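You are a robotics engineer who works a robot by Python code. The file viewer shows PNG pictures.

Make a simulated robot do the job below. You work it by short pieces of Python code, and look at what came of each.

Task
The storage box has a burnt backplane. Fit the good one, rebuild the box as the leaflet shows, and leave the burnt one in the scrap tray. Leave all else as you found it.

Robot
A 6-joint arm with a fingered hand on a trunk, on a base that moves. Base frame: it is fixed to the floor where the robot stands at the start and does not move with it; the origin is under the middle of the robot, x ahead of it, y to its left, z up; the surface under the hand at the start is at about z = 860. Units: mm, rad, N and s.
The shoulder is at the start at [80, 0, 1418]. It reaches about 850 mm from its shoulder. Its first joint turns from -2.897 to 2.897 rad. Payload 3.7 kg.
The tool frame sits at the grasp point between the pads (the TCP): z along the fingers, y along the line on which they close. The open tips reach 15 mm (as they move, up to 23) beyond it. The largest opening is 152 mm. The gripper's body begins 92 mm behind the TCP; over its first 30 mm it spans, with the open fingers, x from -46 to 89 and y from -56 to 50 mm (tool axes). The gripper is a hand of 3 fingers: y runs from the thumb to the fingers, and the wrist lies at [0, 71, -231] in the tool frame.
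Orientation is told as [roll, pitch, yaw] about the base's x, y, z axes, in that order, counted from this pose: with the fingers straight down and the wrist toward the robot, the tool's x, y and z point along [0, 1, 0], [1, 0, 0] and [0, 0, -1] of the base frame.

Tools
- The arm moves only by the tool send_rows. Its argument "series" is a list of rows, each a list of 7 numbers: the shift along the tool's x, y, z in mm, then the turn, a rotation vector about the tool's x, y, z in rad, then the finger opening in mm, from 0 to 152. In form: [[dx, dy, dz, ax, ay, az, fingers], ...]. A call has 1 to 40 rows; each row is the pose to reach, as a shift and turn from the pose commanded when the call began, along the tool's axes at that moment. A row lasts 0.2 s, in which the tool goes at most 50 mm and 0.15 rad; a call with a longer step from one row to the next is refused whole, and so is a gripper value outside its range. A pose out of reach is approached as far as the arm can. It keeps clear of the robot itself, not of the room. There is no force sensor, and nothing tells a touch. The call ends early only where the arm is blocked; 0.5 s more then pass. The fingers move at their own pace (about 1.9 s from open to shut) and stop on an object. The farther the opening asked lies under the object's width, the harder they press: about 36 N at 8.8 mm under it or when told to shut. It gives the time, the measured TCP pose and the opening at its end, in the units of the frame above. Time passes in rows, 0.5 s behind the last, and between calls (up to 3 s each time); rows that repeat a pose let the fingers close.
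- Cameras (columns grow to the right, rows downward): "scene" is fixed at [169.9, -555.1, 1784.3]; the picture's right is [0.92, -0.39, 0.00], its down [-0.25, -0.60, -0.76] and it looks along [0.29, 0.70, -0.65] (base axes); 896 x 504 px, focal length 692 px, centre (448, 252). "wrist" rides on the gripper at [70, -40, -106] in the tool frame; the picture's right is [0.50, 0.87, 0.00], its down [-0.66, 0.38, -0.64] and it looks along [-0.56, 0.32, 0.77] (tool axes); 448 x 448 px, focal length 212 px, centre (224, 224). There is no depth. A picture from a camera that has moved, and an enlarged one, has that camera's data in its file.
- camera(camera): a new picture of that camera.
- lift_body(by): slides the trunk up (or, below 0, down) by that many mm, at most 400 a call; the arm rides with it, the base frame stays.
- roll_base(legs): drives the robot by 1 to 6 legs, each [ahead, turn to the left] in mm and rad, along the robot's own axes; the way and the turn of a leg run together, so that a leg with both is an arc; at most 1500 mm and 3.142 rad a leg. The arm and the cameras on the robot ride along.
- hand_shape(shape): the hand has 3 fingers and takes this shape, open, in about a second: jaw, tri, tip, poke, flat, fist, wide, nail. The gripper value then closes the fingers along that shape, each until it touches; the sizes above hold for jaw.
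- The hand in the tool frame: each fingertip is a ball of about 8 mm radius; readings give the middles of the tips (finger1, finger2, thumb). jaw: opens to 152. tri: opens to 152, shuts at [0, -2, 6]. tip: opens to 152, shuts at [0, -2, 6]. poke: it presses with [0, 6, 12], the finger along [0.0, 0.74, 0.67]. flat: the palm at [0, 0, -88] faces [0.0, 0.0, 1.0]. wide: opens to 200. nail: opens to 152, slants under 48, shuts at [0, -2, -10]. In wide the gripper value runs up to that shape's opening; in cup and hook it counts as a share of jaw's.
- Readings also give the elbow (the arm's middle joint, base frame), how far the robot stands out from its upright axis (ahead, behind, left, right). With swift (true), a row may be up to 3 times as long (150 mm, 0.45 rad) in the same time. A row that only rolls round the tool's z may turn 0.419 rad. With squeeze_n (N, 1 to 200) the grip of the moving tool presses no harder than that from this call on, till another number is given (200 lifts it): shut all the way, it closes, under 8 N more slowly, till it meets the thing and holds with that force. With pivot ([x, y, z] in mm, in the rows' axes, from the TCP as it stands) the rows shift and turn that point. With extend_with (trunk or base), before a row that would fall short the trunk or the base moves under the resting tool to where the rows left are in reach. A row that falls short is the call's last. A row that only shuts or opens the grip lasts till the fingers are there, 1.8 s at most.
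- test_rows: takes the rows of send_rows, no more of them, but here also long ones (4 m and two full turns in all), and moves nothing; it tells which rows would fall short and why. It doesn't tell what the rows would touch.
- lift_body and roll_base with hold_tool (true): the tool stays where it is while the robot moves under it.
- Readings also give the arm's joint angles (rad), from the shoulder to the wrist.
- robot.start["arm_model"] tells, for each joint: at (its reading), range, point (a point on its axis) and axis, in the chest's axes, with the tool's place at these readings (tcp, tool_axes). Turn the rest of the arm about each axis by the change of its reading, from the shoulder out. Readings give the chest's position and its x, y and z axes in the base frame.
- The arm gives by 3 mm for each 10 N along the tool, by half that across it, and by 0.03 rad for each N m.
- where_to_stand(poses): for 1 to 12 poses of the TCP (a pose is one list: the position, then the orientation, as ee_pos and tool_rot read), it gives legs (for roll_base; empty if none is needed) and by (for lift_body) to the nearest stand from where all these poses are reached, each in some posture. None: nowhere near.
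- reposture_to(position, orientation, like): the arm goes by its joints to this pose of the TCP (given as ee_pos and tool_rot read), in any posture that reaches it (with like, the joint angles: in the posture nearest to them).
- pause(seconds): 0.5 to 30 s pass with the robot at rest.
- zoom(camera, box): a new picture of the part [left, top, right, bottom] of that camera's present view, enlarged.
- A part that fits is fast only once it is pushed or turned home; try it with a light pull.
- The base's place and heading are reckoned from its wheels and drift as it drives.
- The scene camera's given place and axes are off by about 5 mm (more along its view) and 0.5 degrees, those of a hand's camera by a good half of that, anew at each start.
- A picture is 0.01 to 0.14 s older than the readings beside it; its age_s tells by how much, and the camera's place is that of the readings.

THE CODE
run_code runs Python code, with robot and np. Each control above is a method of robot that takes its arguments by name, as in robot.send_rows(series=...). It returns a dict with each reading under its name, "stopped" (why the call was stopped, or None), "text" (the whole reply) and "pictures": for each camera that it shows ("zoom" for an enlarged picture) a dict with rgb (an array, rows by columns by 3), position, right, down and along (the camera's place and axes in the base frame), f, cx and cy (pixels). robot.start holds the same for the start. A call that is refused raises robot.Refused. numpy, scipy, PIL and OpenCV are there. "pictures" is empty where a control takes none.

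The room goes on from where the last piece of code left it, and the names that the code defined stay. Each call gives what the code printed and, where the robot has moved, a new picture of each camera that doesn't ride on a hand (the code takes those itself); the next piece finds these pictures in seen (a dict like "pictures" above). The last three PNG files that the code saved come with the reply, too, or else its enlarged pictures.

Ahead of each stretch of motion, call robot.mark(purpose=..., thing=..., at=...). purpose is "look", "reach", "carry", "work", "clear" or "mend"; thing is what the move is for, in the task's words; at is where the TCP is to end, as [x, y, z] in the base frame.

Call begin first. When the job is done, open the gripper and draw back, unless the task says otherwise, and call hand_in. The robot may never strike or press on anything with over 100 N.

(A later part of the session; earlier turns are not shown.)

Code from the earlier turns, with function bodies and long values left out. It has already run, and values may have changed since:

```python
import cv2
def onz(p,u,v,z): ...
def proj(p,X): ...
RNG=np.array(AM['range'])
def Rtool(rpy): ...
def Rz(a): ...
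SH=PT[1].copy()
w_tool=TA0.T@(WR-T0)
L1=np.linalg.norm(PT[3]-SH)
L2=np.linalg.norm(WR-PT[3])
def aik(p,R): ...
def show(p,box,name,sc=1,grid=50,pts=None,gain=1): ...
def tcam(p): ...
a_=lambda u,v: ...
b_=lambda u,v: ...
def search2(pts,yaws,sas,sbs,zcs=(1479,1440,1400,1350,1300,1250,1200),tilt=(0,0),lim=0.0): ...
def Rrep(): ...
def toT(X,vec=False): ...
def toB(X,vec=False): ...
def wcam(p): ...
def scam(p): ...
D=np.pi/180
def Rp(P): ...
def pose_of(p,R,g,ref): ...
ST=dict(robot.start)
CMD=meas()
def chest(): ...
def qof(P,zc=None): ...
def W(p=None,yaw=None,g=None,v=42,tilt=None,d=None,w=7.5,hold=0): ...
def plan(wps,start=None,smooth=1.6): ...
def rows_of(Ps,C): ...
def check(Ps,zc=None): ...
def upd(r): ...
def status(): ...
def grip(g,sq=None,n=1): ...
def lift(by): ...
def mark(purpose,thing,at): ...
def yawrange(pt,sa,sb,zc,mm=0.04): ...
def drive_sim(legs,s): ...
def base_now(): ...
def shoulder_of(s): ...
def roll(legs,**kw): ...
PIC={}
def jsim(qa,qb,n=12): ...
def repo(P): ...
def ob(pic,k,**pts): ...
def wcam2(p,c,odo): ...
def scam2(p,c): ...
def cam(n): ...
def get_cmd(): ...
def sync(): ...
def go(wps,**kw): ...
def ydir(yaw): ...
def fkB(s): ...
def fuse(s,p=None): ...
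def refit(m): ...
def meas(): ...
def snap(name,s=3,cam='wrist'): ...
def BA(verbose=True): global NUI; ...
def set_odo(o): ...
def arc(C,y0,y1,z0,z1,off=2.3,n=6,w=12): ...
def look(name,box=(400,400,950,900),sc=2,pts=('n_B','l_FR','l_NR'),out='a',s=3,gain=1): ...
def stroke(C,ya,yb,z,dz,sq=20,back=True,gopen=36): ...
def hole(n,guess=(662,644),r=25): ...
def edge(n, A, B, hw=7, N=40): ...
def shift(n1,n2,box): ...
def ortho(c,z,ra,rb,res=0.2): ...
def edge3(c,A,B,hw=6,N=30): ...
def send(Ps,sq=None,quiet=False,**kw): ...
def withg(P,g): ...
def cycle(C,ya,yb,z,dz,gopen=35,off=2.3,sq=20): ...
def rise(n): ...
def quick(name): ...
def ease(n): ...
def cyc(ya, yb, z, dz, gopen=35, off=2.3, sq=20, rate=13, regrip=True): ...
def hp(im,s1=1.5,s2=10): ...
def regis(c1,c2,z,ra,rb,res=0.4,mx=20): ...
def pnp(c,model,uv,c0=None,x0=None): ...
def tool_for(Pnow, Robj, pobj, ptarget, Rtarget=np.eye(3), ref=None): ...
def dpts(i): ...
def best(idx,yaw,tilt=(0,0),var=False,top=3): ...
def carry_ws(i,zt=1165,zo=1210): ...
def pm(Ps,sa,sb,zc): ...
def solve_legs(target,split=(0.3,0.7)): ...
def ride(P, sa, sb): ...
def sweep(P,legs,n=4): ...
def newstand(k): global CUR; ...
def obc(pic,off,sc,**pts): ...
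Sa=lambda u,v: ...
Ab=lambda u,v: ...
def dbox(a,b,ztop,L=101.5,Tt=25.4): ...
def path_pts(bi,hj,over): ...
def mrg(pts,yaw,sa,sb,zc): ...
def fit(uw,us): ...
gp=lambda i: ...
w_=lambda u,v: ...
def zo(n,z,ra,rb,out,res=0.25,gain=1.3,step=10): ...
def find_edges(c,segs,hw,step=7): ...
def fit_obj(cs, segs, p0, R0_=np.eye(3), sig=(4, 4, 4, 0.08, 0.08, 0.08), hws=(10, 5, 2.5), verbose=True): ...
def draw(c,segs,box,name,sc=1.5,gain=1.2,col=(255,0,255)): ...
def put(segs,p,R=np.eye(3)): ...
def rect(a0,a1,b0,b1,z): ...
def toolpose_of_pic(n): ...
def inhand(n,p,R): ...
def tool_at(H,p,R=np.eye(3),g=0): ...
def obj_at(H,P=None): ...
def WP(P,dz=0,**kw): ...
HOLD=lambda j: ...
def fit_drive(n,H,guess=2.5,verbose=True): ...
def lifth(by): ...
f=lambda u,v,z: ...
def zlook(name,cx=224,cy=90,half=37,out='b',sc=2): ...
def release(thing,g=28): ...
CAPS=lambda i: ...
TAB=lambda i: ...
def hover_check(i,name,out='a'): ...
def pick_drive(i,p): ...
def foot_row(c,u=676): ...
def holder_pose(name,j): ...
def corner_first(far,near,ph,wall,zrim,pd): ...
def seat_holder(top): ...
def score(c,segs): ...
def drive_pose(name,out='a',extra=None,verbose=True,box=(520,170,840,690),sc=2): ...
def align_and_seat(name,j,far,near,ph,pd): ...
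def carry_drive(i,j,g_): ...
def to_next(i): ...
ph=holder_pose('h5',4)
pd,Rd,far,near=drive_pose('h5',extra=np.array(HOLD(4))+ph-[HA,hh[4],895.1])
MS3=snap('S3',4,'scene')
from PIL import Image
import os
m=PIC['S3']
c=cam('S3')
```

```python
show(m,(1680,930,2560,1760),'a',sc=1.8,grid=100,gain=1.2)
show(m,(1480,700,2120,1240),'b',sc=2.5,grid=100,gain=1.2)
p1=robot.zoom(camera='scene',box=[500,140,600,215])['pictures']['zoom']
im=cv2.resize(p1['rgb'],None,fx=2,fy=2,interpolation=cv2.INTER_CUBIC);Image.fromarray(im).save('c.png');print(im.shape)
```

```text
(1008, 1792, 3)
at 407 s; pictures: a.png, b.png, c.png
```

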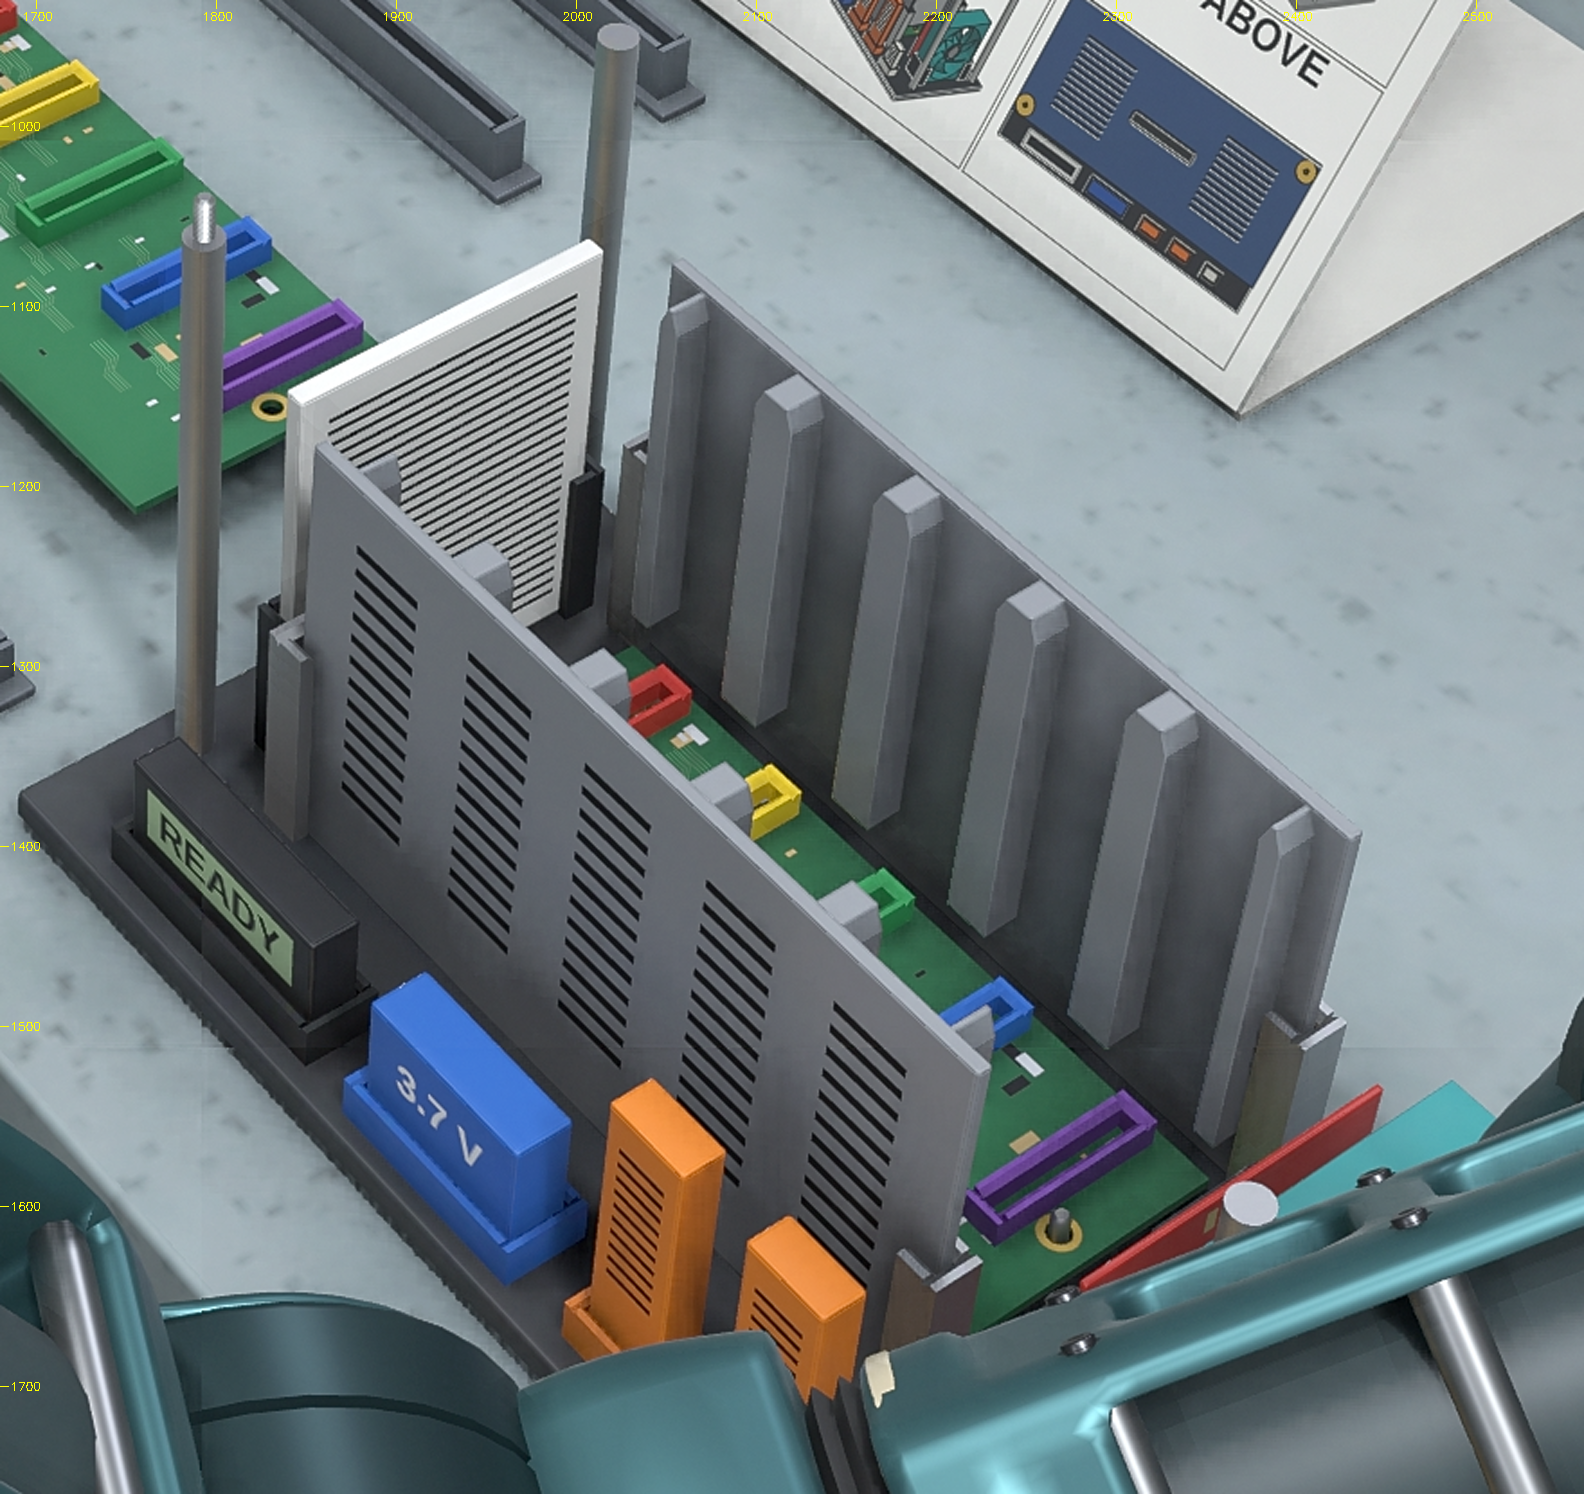

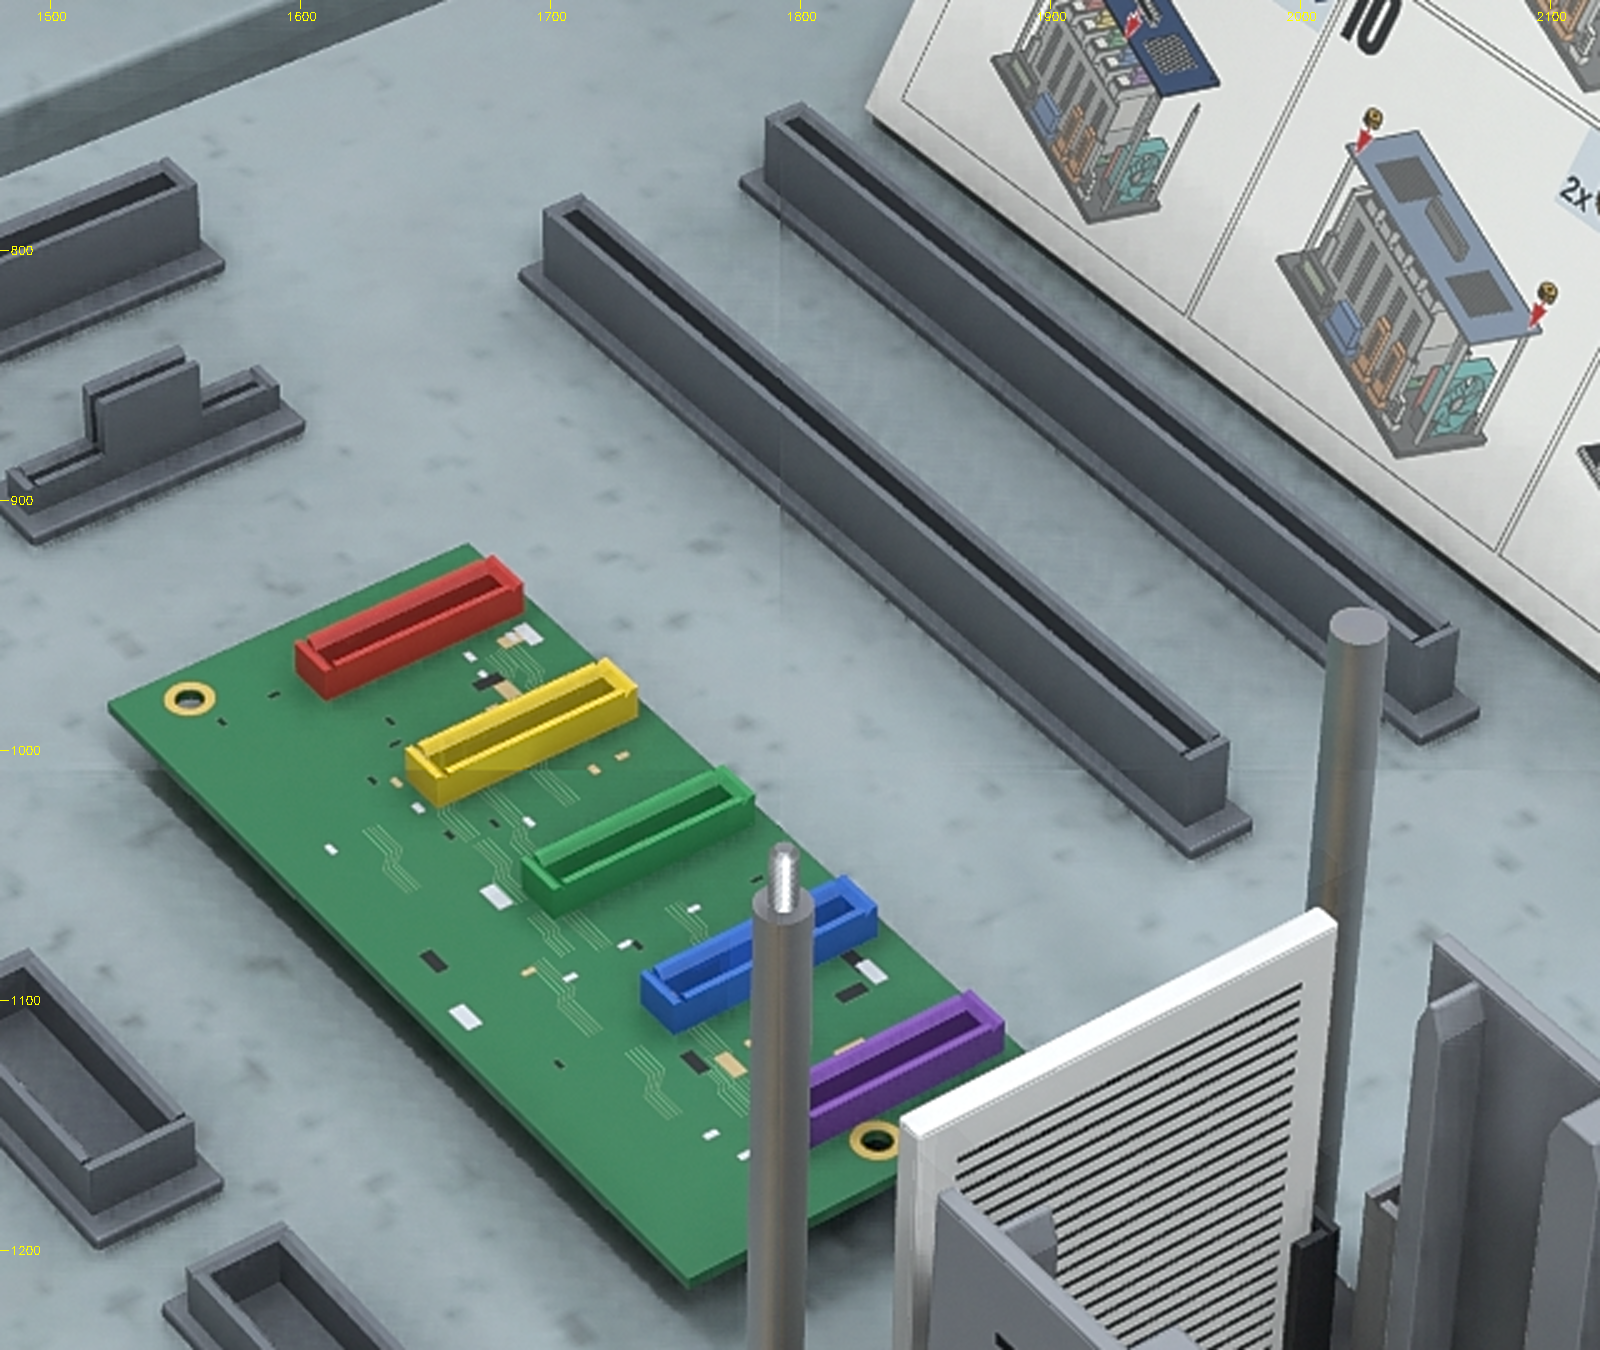

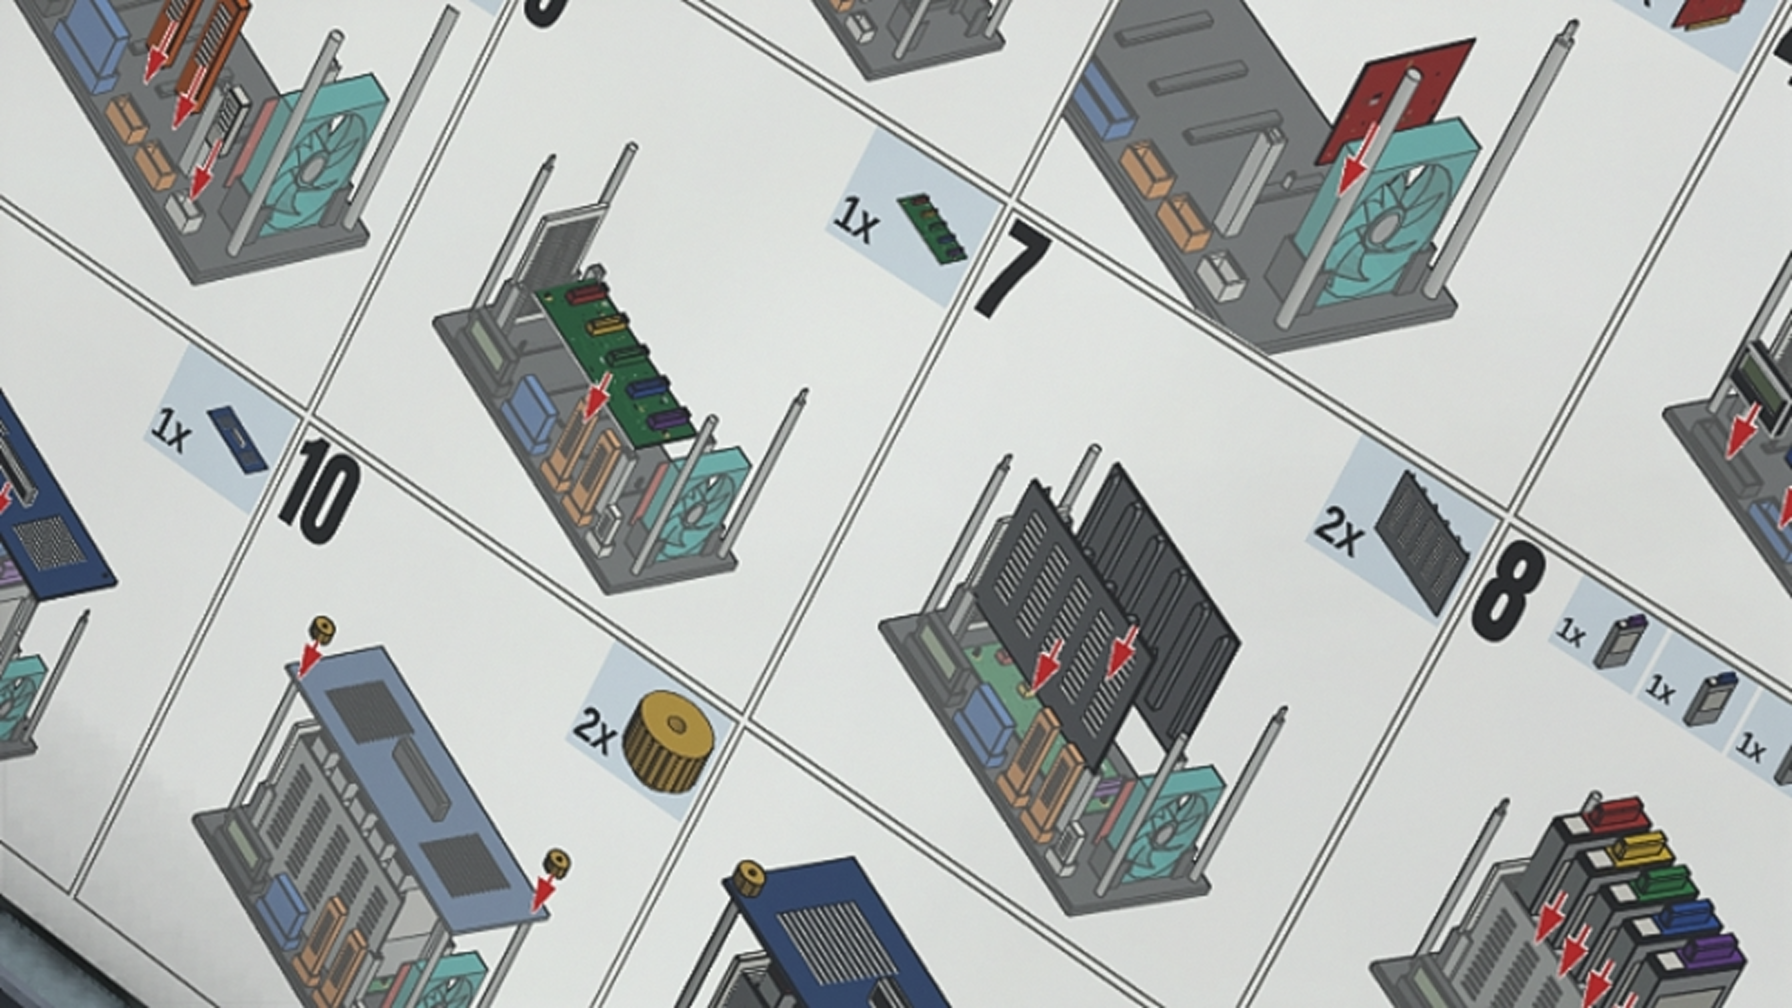

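```python
print(L1,L2,SH,w_tool,RNG)
print({k:v for k,v in ST.items() if k!='text'})
cS=cam('S3')
A=lambda x,y:(1680+x/1.8,930+y/1.8)
B=lambda x,y:(1480+x/2.5,700+y/2.5)
for n,uv,z in [('far top L',A(678,259),997.5),('far top R out',A(1361,832),997.5),('far top R in',A(1352,840),997.5),('near top L out',A(317,443),997.5),('near top R out',A(979,1076),997.5),('near top R in',A(990,1070),997.5)]:
    print(n,onz(cS,*uv,z))
for n,uv,z in [('rail1 NL',B(543,209),885),('rail1 FL',B(583,194),885),('rail1 NR',B(1188,757),885),('rail1 FR',B(1230,739),885),('rail2 NL',B(765,115),885),('rail2 FL',B(803,102),885),('rail2 NR',B(1422,644),885),('rail2 FR',B(1460,626),885),
               ('foot1 NL',B(519,273),864.5),('foot1 NR',B(1191,850),864.5),('foot1 FR',B(1251,822),864.5),('foot2 NL',B(740,181),864.5),('foot2 NR',B(1422,737),864.5),('foot2 FR',B(1480,710),864.5),('wall1 NR bottom',B(1186,823),864.5),('wall1 FR bottom',B(1225,805),864.5),('wall1 NL bottom',B(545,277),864.5)]:
    print(n,onz(cS,*uv,z))
for y,P in [(-120,'near'),(120,'near'),(0,'near')]:
    print('near panel yaw',y)
    search2([(537,-89,980),(537,-89,1065),(690,-89,1065),(734,290,1020),(734,290,975)],[y],range(40,361,40),range(-200,501,100))
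```

```text
([ 0.29,  0.7 , -0.65]), 'f': 692.4, 'cx': 448.0, 'cy': 252.0, 'age_s': 0.028, 'rgb': array([[[ 51,  69,  73],
        [ 51,  69,  73],
        [ 49,  68,  71],
        ...,
        [ 26,  32,  59],
        [ 27,  32,  62],
        [ 29,  31,  62]],

       [[ 46,  65,  69],
        [ 47,  66,  70],
        [ 51,  69,  73],
        ...,
        [ 25,  33,  59],
        [ 24,  32,  60],
        [ 25,  32,  60]],

       [[ 52,  72,  76],
        [ 50,  69,  74],
        [ 51,  69,  74],
        ...,
        [ 18,  27,  50],
        [ 20,  29,  53],
        [ 22,  31,  56]],

       ...,

       [[ 35,  37,  38],
        [ 35,  36,  37],
        [ 36,  37,  37],
        ...,
        [213,  65,  62],
        [214,  65,  63],
        [214,  65,  63]],

       [[ 36,  38,  39],
        [ 36,  37,  38],
        [ 37,  36,  38],
        ...,
        [214,  65,  62],
        [214,  65,  63],
        [214,  65,  63]],

       [[ 37,  39,  41],
        [ 35,  37,  38],
        [ 37,  37,  39],
        ...,
        [214,  65,  62],
        [214,  65,  62],
        [215,  65,  62]]], shape=(504, 896, 3), dtype=uint8)}, 'wrist': {'position': array([ 421.5,  452.6, 1174.3]), 'right': array([ 0.87,  0.5 , -0.  ]), 'down': array([ 0.38, -0.66,  0.64]), 'along': array([ 0.32, -0.56, -0.76]), 'f': 212.4, 'cx': 224.0, 'cy': 224.0, 'age_s': 0.045, 'rgb': array([[[128, 129, 125],
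        [128, 128, 124],
        [126, 127, 123],
        ...,
        [144, 162, 169],
        [145, 163, 170],
        [143, 161, 168]],

       [[130, 130, 126],
        [129, 129, 125],
        [127, 128, 124],
        ...,
        [145, 162, 169],
        [144, 162, 168],
        [144, 161, 168]],

       [[128, 129, 125],
        [129, 130, 126],
        [129, 130, 126],
        ...,
        [147, 164, 171],
        [145, 162, 169],
        [145, 162, 168]],

       ...,

       [[135, 139, 135],
        [ 77,  83,  81],
        [ 52,  61,  60],
        ...,
        [ 36,  50,  52],
        [ 41,  54,  56],
        [ 45,  58,  60]],

       [[ 66,  76,  74],
        [ 41,  53,  53],
        [ 35,  51,  51],
        ...,
        [ 33,  47,  49],
        [ 38,  52,  54],
        [ 43,  56,  58]],

       [[ 36,  51,  53],
        [ 35,  52,  54],
        [ 32,  52,  53],
        ...,
        [ 32,  47,  48],
        [ 33,  47,  49],
        [ 41,  55,  56]]], shape=(448, 448, 3), dtype=uint8)}}, 'arm_model': {'at': [-0.7025, 1.35525, 0.0, 0.03997, 0.45937, -1.92772, 0.7463], 'range': [[-2.86234, 2.86234], [-1.15192, 2.16421], [0.0, 0.0], [0.03491, 2.56563], [-2.86234, 2.86234], [-2.00713, 0.95993], [-3.00197, 3.00197]], 'point': [[79.9, -0.2, 98.3], [79.9, -0.2, 0.1], [156.3, 64.4, -21.8], [340.1, 220.1, -38.7], [398.4, 269.4, -87.8], [532.1, 382.6, -118.9], [487.1, 382.6, -172.5]], 'axis': [[0.0, 0.0001, -1.0], [0.6461, -0.7632, -0.0001], [0.0, 0.0, 0.0], [0.6461, -0.7632, -0.0001], [0.7515, 0.6362, -0.1746], [0.5201, -0.7341, -0.4366], [-0.643, 0.0, -0.7659]], 'slides': [False, False, False, False, False, False, False], 'tcp': [461.4, 382.6, -349.4], 'tool_axes': [[-0.0001, 1.0, 0.0001], [1.0, 0.0001, -0.0002], [-0.0002, 0.0001, -1.0]]}, "joints allow a turn about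 the tool's z of": [1.047, -0.349]}
far top L [642.39  38.69 997.5 ]
far top R out [ 642.46 -178.67  997.5 ]
far top R in [ 639.33 -179.1   997.5 ]
near top L out [536.48  39.4  997.5 ]
near top R out [ 534.18 -178.66  997.5 ]
near top R in [ 536.98 -178.85  997.5 ]
rail1 NL [723.87 420.29 885.  ]
rail1 FL [734.12 419.73 885.  ]
rail1 NR [723.15 196.76 885.  ]
rail1 FR [733.39 196.14 885.  ]
rail2 NL [783.97 420.39 885.  ]
rail2 FL [793.78 419.47 885.  ]
rail2 NR [783.63 196.28 885.  ]
rail2 FR [793.6  196.12 885.  ]
foot1 NL [721.8  426.87 864.5 ]
foot1 NR [721.54 192.15 864.5 ]
foot1 FR [736.66 191.69 864.5 ]
foot2 NL [781.6  426.21 864.5 ]
foot2 NR [781.6  191.59 864.5 ]
foot2 FR [796.77 191.12 864.5 ]
wall1 NR bottom [725.86 199.06 864.5 ]
wall1 FR bottom [735.69 198.74 864.5 ]
wall1 NL bottom [725.62 422.36 864.5 ]
near panel yaw -120
              -200 |          -100 |             0 |           100 |           200 |           300 |           400 |           500
  40               |               |               |               |               |               |               |              
  80               |               |               |               |               |               |               |              
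 120               |               |               |  0.04 -120  1 |               |               |               |              
 160               |               |  0.02 -120  1 |               |               |               |               |              
 200               |  0.09 -120  1 |               |               |               |               |               |              
 240               |  0.05 -120  1 |               |               |               |               |               |              
 280  0.08 -120  4 |  0.02 -120  1 |               |               |               |               |               |              
 320  0.05 -120  1 |  0.00 -120  1 |               |               |               |               |               |              
 360               |               |               |               |               |               |               |              
near panel yaw 120
              -200 |          -100 |             0 |           100 |           200 |           300 |           400 |           500
  40               |               |               |               |               |               |               |              
  80               |               |               |               |               |               |               |              
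 120               |               |               |               |  0.09  120  4 |               |               |              
 160               |               |               |  0.13  120  4 |  0.24  120  1 |  0.12  120  1 |               |              
 200               |               |               |  0.29  120  4 |  0.18  120  1 |  0.06  120  1 |               |              
 240               |               |  0.14  120  4 |  0.29  120  1 |  0.12  120  1 |               |               |              
 280               |               |  0.15  120  1 |  0.23  120  1 |  0.05  120  1 |               |               |              
 320               |               |  0.04  120  1 |  0.14  120  3 |               |               |               |              
 360               |               |               |  0.05  120  1 |               |               |               |              
near panel yaw 0
              -200 |          -100 |             0 |           100 |           200 |           300 |           400 |           500
  40               |               |               |               |               |               |               |              
  80               |               |               |               |               |               |               |              
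 120               |               |               |               |               |               |               |              
 160               |               |               |               |               |               |               |              
 200               |               |               |               |               |               |               |              
 240               |               |               |               |               |               |               |              
 280               |               |               |               |               |               |               |              
 320               |               |               |               |               |               |               |              
 360               |               |               |               |               |               |               |
at 407 s; pictures: none, as the robot has not moved
```

```python
print(L1,L2,L1+L2)
SA=range(140,361,20);SB=range(-200,251,50)
for nm,pts,ys in [('near->rail1',[(537,-89,978),(537,-89,1052),(690,-89,1052),(731,290,1000),(731,290,973)],[-120,120]),
   ('far->rail2',[(640,-69,978),(640,-69,1052),(791,310,1000),(791,310,973)],[-120,120,-60,60,180])]:
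    for y in ys:
        print(nm,'yaw',y)
        out=[]
        print('    '+''.join('%7d'%s for s in SB))
        for sa in SA:
            row=''
            for sb in SB:
                best=-9
                for sg in (1,-1):
                    ms=[]
                    for pt in pts:
                        mm=-9
                        for zc in (1479,1450,1420,1380,1340,1300,1250):
                            q,m_=aik(np.array(pt,float)-[sa-80,sb,zc],Rtool([0,0,y*D]))
                            if q is not None and q[6]*sg>0: mm=max(mm,m_)
                        ms.append(mm)
                        if mm<0:break
                    best=max(best,min(ms))
                row+='%7.2f'%best if best>0 else '       '
            if row.strip(): print('%4d'%sa+row)
```

```text
343.13491515728913 264.01191261001844 607.1468277673075
near->rail1 yaw -120
       -200   -150   -100    -50      0     50    100    150    200    250
 140                               0.04   0.05   0.03   0.03              
 160                        0.01   0.06   0.01                            
 180                        0.08   0.02                                   
 200                 0.10   0.06                                          
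 220                 0.11   0.03                                          
 240          0.13   0.09   0.01                                          
 260          0.17   0.08                                                 
 280   0.08   0.17   0.07                                                 
 300   0.10   0.12   0.06                                                 
 320   0.08   0.07   0.05                                                 
 340   0.03   0.02   0.03                                                 
near->rail1 yaw 120
       -200   -150   -100    -50      0     50    100    150    200    250
 140                                                    0.14   0.27   0.22
 160                                             0.14   0.25   0.25   0.19
 180                                      0.08   0.23   0.30   0.22   0.16
 200                                      0.17   0.26   0.27   0.19   0.12
 220                               0.12   0.23   0.28   0.24   0.16   0.09
 240                               0.16   0.25   0.31   0.21   0.13   0.05
 260                        0.07   0.17   0.28   0.28   0.18   0.09   0.02
 280                        0.10   0.18   0.22   0.25   0.14   0.06       
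 300                 0.00   0.12   0.13   0.16   0.22   0.11   0.02       
 320                        0.07   0.07   0.11   0.18   0.07              
 340                        0.02   0.02   0.06   0.13   0.02              
 360                                      0.02   0.09                     
far->rail2 yaw -120
       -200   -150   -100    -50      0     50    100    150    200    250
 160                                                    0.01   0.08   0.10
 180                                             0.11   0.18   0.22   0.14
 200                                      0.15   0.13   0.13   0.15   0.16
 220                               0.14   0.11   0.08   0.08   0.09   0.15
 240                        0.09   0.11   0.07   0.04   0.03   0.04   0.09
 260                        0.14   0.08   0.03   0.00                 0.03
 280                 0.15   0.11   0.05                                   
 300                 0.16   0.09   0.02                                   
 320          0.14   0.14   0.06                                          
 340          0.15   0.13   0.04                                          
 360   0.07   0.14   0.12   0.02                                          
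far->rail2 yaw 120
       -200   -150   -100    -50      0     50    100    150    200    250
 180                                                           0.05   0.17
 200                                                    0.07   0.24   0.30
 220                                             0.05   0.22   0.29   0.29
 240                                             0.18   0.26   0.32   0.25
 260                                      0.13   0.23   0.32   0.29   0.22
 280                               0.02   0.17   0.28   0.34   0.26   0.19
 300                               0.11   0.20   0.33   0.31   0.23   0.15
 320                               0.15   0.23   0.34   0.28   0.20   0.12
 340                        0.07   0.18   0.26   0.29   0.25   0.16   0.09
 360                        0.09   0.19   0.26   0.23   0.22   0.13   0.05
far->rail2 yaw -60
       -200   -150   -100    -50      0     50    100    150    200    250
far->rail2 yaw 60
       -200   -150   -100    -50      0     50    100    150    200    250
 280                                                                  0.04
 300                                                                  0.03
far->rail2 yaw 180
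       -200   -150   -100    -50      0     50    100    150    200    250
 340          0.08                                                        
 360          0.14
at 407 s; pictures: none, as the robot has not moved
```

```python
print([k for k in ST.keys()])
for k in ST:
    if 'stand' in k or 'elbow' in k or 'robot' in k: print(k,ST[k])
print(base_now()[:2],base_now()[2]/D)
def mm_(pt,yaw,sh,zcs=(1479,1450,1420,1390,1360,1330,1300,1270,1240)):
    o=[]
    for zc in zcs:
        q,m_=aik(np.array(pt,float)-[sh[0]-80,sh[1],zc],Rtool([0,0,yaw*D]));o.append(m_)
    return np.round(o,2).tolist()
print((1479,1450,1420,1390,1360,1330,1300,1270,1240))
for sh in [(285,-112),(300,-100),(290,-130)]:
    print('shoulder',sh)
    for nm,pt in [('far hover',(640,-89,1030)),('far grip',(640,-89,975)),('far up',(640,-89,1052)),('far out',(720,-60,1052)),('rail2 up',(791,290,1000)),('rail2',(791,290,970)),('near grip',(537,-49,975)),('near up',(537,-49,1052)),('rail1 up',(731,330,1000)),('rail1',(731,330,970)),('old',(605,-69,884)),('old up',(605,-69,1075)),('new',(621,240,886)),('new up',(621,240,1075))]:
        print('  %-10s'%nm,mm_(pt,-120,sh))
for sh in [(340,-260),(330,-300),(320,-350),(340,-350),(307,-425)]:
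    for y in (-120,-128):
        print(sh,y,mm_((897,-430,879),y,sh),mm_((897,-430,915),y,sh))
```

```text
['stopped', 'text', 't', 'ee_pos', 'tool_rot', 'finger_gap', 'shape', 'fingertips', 'joint angles', 'elbow', 'trunk travel left (down, up)', 'robot x, y, heading', 'stands out', 'chest position', 'chest axes', 'pictures', 'arm_model', "joints allow a turn about the tool's z of"]
elbow [318.5, -230.4, 1190.8]
robot x, y, heading [51.4, -160.6, -0.405]
stands out [605.0, 268.0, 304.0, 304.0]
[  14.8 -167.6] -37.06827396166247
(1479, 1450, 1420, 1390, 1360, 1330, 1300, 1270, 1240)
shoulder (285, -112)
  far hover  [0.23, 0.14, 0.05, -0.03, -0.12, -0.19, -0.26, -0.32, -0.37]
  far grip   [0.39, 0.3, 0.22, 0.13, 0.04, -0.05, -0.13, -0.2, -0.27]
  far up     [0.16, 0.08, -0.01, -0.09, -0.17, -0.24, -0.31, -0.36, -0.4]
  far out    [0.3, 0.22, 0.14, 0.06, -0.01, -0.08, -0.14, -0.19, -0.24]
  rail2 up   [-0.26, -0.15, -0.05, 0.04, 0.12, 0.17, 0.22, 0.24, 0.24]
  rail2      [-0.38, -0.26, -0.15, -0.05, 0.04, 0.12, 0.17, 0.22, 0.24]
  near grip  [0.39, 0.3, 0.21, 0.13, 0.01, -0.11, -0.22, -0.33, -0.42]
  near up    [0.16, 0.06, -0.06, -0.17, -0.29, -0.39, -0.46, -0.52, -0.54]
  rail1 up   [-0.07, 0.05, 0.16, 0.19, 0.17, 0.15, 0.14, 0.12, 0.11]
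  rail1      [-0.2, -0.07, 0.05, 0.16, 0.19, 0.17, 0.15, 0.14, 0.12]
  old        [0.69, 0.6, 0.51, 0.41, 0.32, 0.22, 0.13, 0.03, -0.07]
  old up     [0.09, -0.01, -0.1, -0.19, -0.27, -0.34, -0.4, -0.45, -0.48]
  new        [0.25, 0.21, 0.18, 0.16, 0.13, 0.11, 0.1, 0.08, 0.06]
  new up     [0.09, 0.07, 0.06, 0.04, 0.03, 0.01, -0.0, -0.05, -0.11]
shoulder (300, -100)
  far hover  [0.2, 0.11, 0.02, -0.07, -0.15, -0.22, -0.29, -0.35, -0.4]
  far grip   [0.36, 0.27, 0.18, 0.09, 0.01, -0.08, -0.16, -0.24, -0.3]
  far up     [0.13, 0.04, -0.04, -0.13, -0.21, -0.28, -0.34, -0.39, -0.42]
  far out    [0.26, 0.18, 0.1, 0.02, -0.05, -0.12, -0.18, -0.23, -0.28]
  rail2 up   [-0.08, 0.04, 0.14, 0.23, 0.3, 0.27, 0.25, 0.23, 0.22]
  rail2      [-0.21, -0.09, 0.04, 0.14, 0.23, 0.3, 0.27, 0.25, 0.23]
  near grip  [0.35, 0.26, 0.17, 0.09, -0.01, -0.13, -0.25, -0.36, -0.45]
  near up    [0.12, 0.04, -0.08, -0.2, -0.31, -0.41, -0.48, -0.52, -0.53]
  rail1 up   [0.12, 0.22, 0.19, 0.17, 0.15, 0.13, 0.12, 0.11, 0.09]
  rail1      [-0.02, 0.11, 0.22, 0.19, 0.17, 0.15, 0.13, 0.12, 0.11]
  old        [0.66, 0.57, 0.48, 0.38, 0.29, 0.19, 0.1, -0.0, -0.1]
  old up     [0.06, -0.04, -0.13, -0.22, -0.3, -0.37, -0.43, -0.46, -0.49]
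  new        [0.23, 0.19, 0.17, 0.14, 0.12, 0.1, 0.09, 0.07, 0.05]
  new up     [0.08, 0.06, 0.05, 0.03, 0.01, -0.0, -0.04, -0.11, -0.17]
shoulder (290, -130)
  far hover  [0.25, 0.16, 0.07, -0.02, -0.11, -0.19, -0.26, -0.32, -0.38]
  far grip   [0.42, 0.33, 0.24, 0.15, 0.05, -0.03, -0.12, -0.2, -0.27]
  far up     [0.18, 0.09, 0.0, -0.08, -0.17, -0.24, -0.31, -0.36, -0.41]
  far out    [0.31, 0.23, 0.15, 0.07, -0.0, -0.07, -0.13, -0.19, -0.24]
  rail2 up   [-0.32, -0.22, -0.12, -0.03, 0.05, 0.11, 0.15, 0.18, 0.19]
  rail2      [-0.45, -0.33, -0.22, -0.12, -0.03, 0.05, 0.11, 0.15, 0.18]
  near grip  [0.38, 0.29, 0.2, 0.12, 0.04, -0.08, -0.21, -0.33, -0.43]
  near up    [0.15, 0.08, -0.03, -0.15, -0.28, -0.39, -0.48, -0.54, -0.57]
  rail1 up   [-0.15, -0.04, 0.07, 0.16, 0.15, 0.13, 0.12, 0.11, 0.1]
  rail1      [-0.27, -0.15, -0.04, 0.07, 0.16, 0.15, 0.13, 0.12, 0.11]
  old        [0.72, 0.63, 0.54, 0.44, 0.35, 0.25, 0.15, 0.05, -0.05]
  old up     [0.11, 0.01, -0.08, -0.18, -0.27, -0.34, -0.41, -0.46, -0.49]
  new        [0.2, 0.17, 0.14, 0.12, 0.1, 0.08, 0.07, 0.05, 0.04]
  new up     [0.06, 0.05, 0.03, 0.02, 0.01, -0.0, -0.02, -0.03, -0.07]
(340, -260) -120 [-0.74, -0.58, -0.44, -0.3, -0.17, -0.06, 0.06, 0.14, 0.22] [-0.55, -0.41, -0.27, -0.15, -0.03, 0.07, 0.16, 0.23, 0.26]
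(340, -260) -128 [-0.66, -0.5, -0.35, -0.21, -0.08, 0.04, 0.15, 0.24, 0.31] [-0.46, -0.32, -0.18, -0.06, 0.07, 0.17, 0.25, 0.33, 0.3]
(330, -300) -120 [-0.69, -0.54, -0.39, -0.25, -0.12, 0.01, 0.11, 0.2, 0.27] [-0.5, -0.36, -0.22, -0.1, 0.03, 0.13, 0.21, 0.29, 0.28]
(330, -300) -128 [-0.61, -0.45, -0.3, -0.16, -0.03, 0.09, 0.2, 0.29, 0.37] [-0.42, -0.27, -0.14, -0.01, 0.12, 0.22, 0.31, 0.38, 0.32]
(320, -350) -120 [-0.65, -0.49, -0.34, -0.2, -0.07, 0.05, 0.16, 0.25, 0.32] [-0.46, -0.31, -0.17, -0.05, 0.08, 0.18, 0.26, 0.34, 0.31]
(320, -350) -128 [-0.57, -0.41, -0.26, -0.12, 0.02, 0.14, 0.25, 0.34, 0.41] [-0.38, -0.23, -0.09, 0.05, 0.16, 0.26, 0.35, 0.42, 0.36]
(340, -350) -120 [-0.49, -0.33, -0.17, -0.03, 0.11, 0.23, 0.34, 0.38, 0.31] [-0.29, -0.14, 0.01, 0.14, 0.26, 0.36, 0.37, 0.3, 0.24]
(340, -350) -128 [-0.41, -0.25, -0.09, 0.06, 0.2, 0.32, 0.43, 0.44, 0.36] [-0.21, -0.06, 0.09, 0.22, 0.34, 0.45, 0.42, 0.35, 0.29]
(307, -425) -120 [-0.64, -0.48, -0.33, -0.19, -0.06, 0.06, 0.17, 0.26, 0.33] [-0.45, -0.3, -0.16, -0.04, 0.09, 0.19, 0.27, 0.35, 0.38]
(307, -425) -128 [-0.56, -0.41, -0.25, -0.11, 0.03, 0.15, 0.25, 0.34, 0.42] [-0.37, -0.23, -0.09, 0.05, 0.17, 0.27, 0.36, 0.43, 0.43]
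at 407 s; pictures: none, as the robot has not moved
```

```python
release('purple drive')
mark('reach','far side panel',[640.5,-89,980])
go([W(d=[0,0,25],v=14),W([562,-335,1088],yaw=-122,g=34),W([606,-228,1088],yaw=-121,g=42),W([634,-120,1062],yaw=-120,g=46),W([639,-89,1034],v=22,hold=.3)])
c=look('p0',box=(0,0,1344,1344),sc=1,pts=[(642,39,997.5),(642,-178.7,997.5),(535,39,997.5),(535,-178.7,997.5)])
```

```text
rows 13 min margin 0.16 at row 2 [ 538.39 -344.41 1055.54 -120.64] q [-0.23, 0.56, 0.0, 1.46, 0.73, -1.84, 1.95] max dq 0.09
t 412.0 stop None meas [ 638.3   -87.73 1033.75 -120.16   -0.14   -0.03   45.6 ] err [-0.7   1.27 -0.25 -0.16 -0.14 -0.03] trunk 1473.6 q [-0.778, 0.766, 0.0, 0.99, 0.55, -1.323, 2.21] tips [[27.3, 14.8, 6.4], [-27.0, 15.3, 6.4], [0.1, -30.4, 5.8]]
at 412 s; pictures: scene, a.png
```

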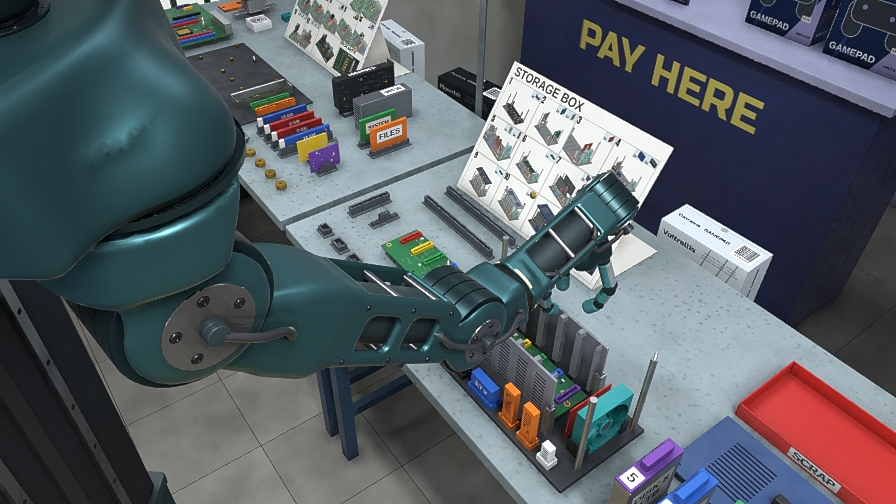

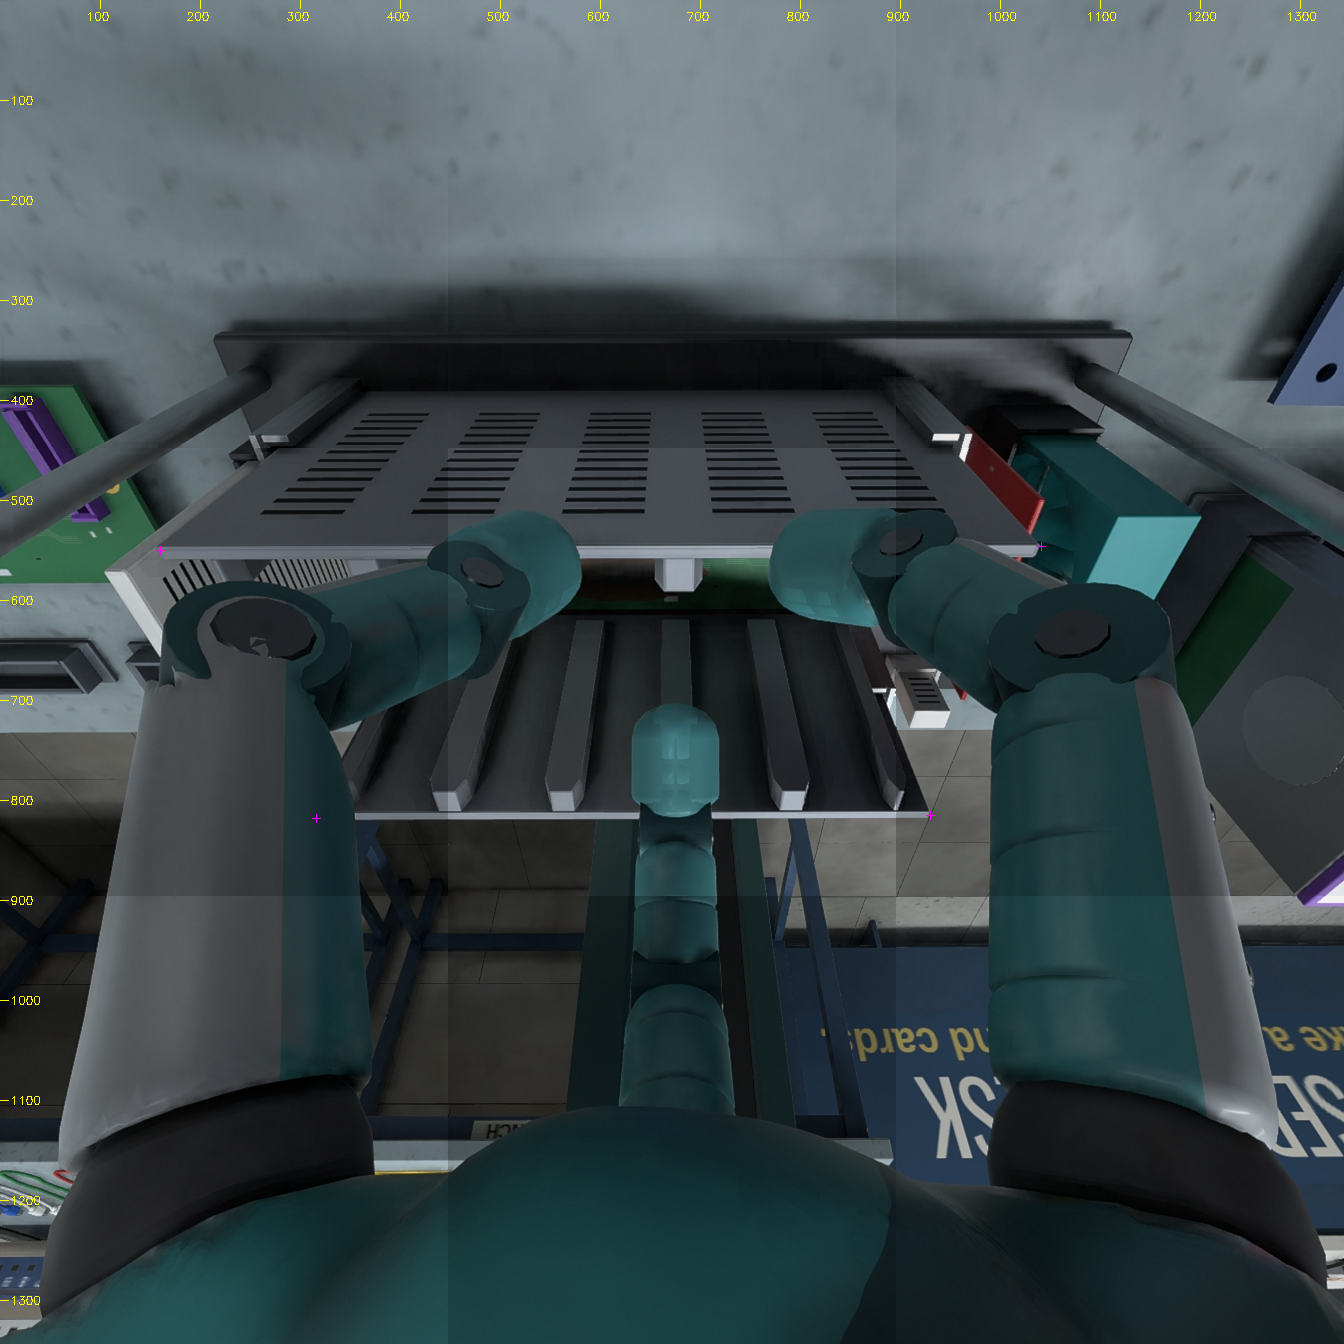

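```python
snap('S4',4,'scene')
legs,cst=solve_legs(np.array([219,-121,13*D]),split=(0.2,0.8));print(legs,cst)
s=base_now()
for d,t in legs:
    for k in range(4):
        s=drive_sim([[d/4,t/4]],s)
        Rb=Rz(s[2]);q,m_=aik(Rb.T@(CMD[:3]-np.r_[s[:2],1473]),Rb.T@Rp(CMD));print(s[:2].round(),round(s[2]/D),q.round(2),round(m_,2))
```

```text
[[np.float64(42.93179822628728), np.float64(1.034870104732253)], [np.float64(171.7271929051491), np.float64(-0.1610138733106977)]] 1.2343503799219477e-25
[  24. -173.] -22 [-0.49  0.7   0.    1.12  0.56 -1.39  2.22] 0.58
[  34. -176.] -7 [-0.2   0.64  0.    1.24  0.56 -1.46  2.22] 0.55
[  45. -176.] 7 [ 0.1   0.6   0.    1.31  0.58 -1.51  2.21] 0.5
[  55. -173.] 22 [ 0.4   0.58  0.    1.34  0.6  -1.54  2.18] 0.47
[  96. -157.] 20 [ 0.39  0.46  0.    1.56  0.61 -1.64  2.21] 0.37
[ 136. -144.] 18 [ 0.39  0.35  0.    1.75  0.63 -1.72  2.23] 0.29
[ 177. -131.] 15 [ 0.38  0.24  0.    1.92  0.65 -1.78  2.24] 0.23
[ 219. -121.] 13 [ 0.38  0.13  0.    2.07  0.67 -1.84  2.25] 0.17
at 412 s; pictures: 1024_zoom.png, 1025_zoom.png, 1026_zoom.png
```

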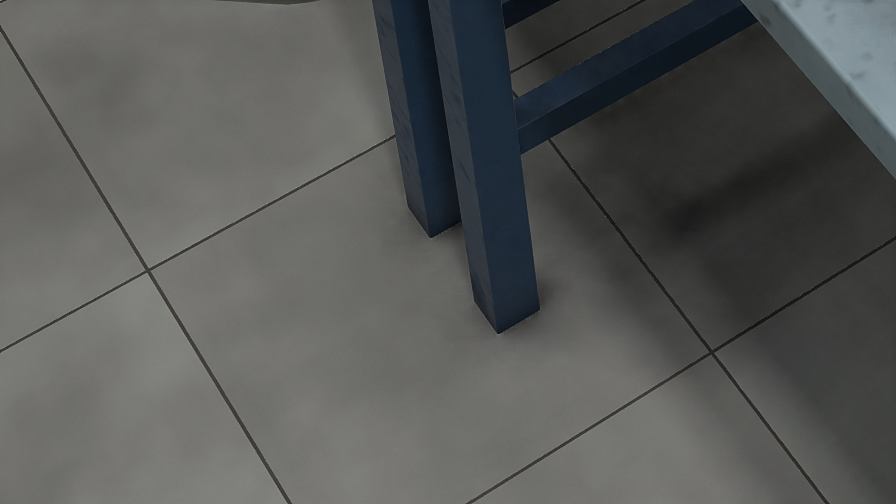

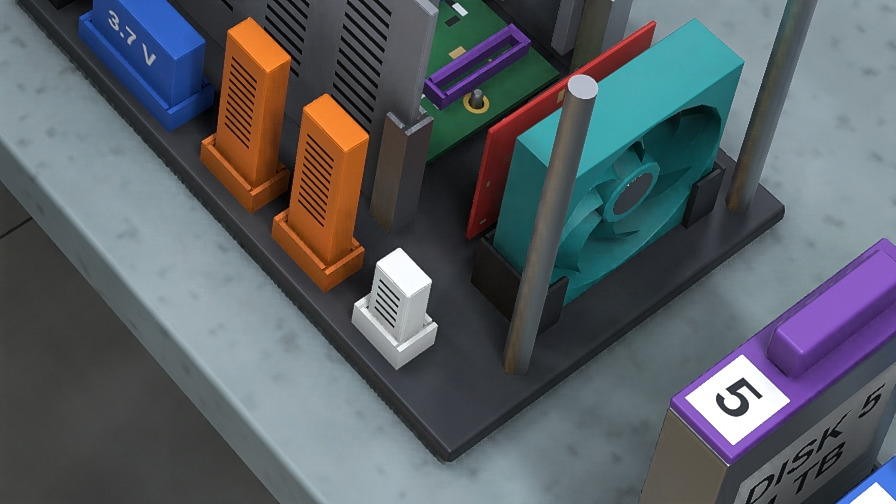

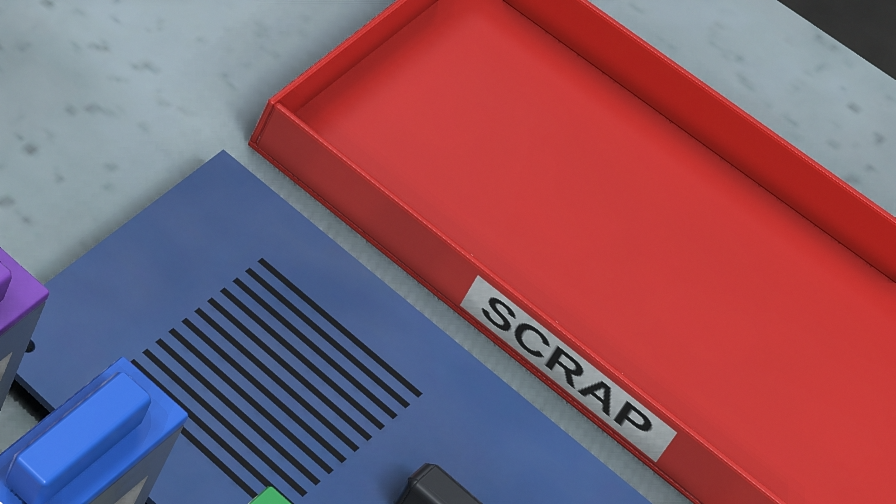

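```python
mark('reach','far side panel',[640.5,-89,980])
r=roll(legs,hold_tool=True);print(r['text'][:300])
newstand(3)
c=look('p1',box=(0,200,1344,1000),sc=1.2,pts=[(642,39,997.5),(642,-178.7,997.5),(535,39,997.5),(535,-178.7,997.5)])
```

```text
t 424.5 stop None meas [ 634.51  -88.79 1032.78 -119.63   -0.17   -0.02   45.7 ] err [-1.42 -0.41 -0.32  0.02 -0.02  0.  ] trunk 1472.5 q [0.38, 0.115, 0.0, 2.087, 0.667, -1.838, 2.246] tips [[27.3, 14.8, 6.4], [-27.0, 15.3, 6.4], [0.1, -30.4, 5.8]]
base [ 214.74 -125.38] 13.753082466441551 shoulder [ 292.45 -106.36]
t: 424.5
ee_pos: [634.7, 64.4, 1033.0]
tool_rot: [0.003, -0.002, -1.846]
finger_gap: 45.7
shape: jaw
fingertips: [[27.3, 14.8, 6.4], [-27.0, 15.3, 6.4], [0.1, -30.4, 5.8]]
joint angles: [0.38, 0.115, 0.0, 2.087, 0.667, -1.838, 2.246]
elbow: [383.9, -24.8, 1136.8]
trunk travel left (down, up): [-833.
at 424 s; pictures: scene, a.png
```

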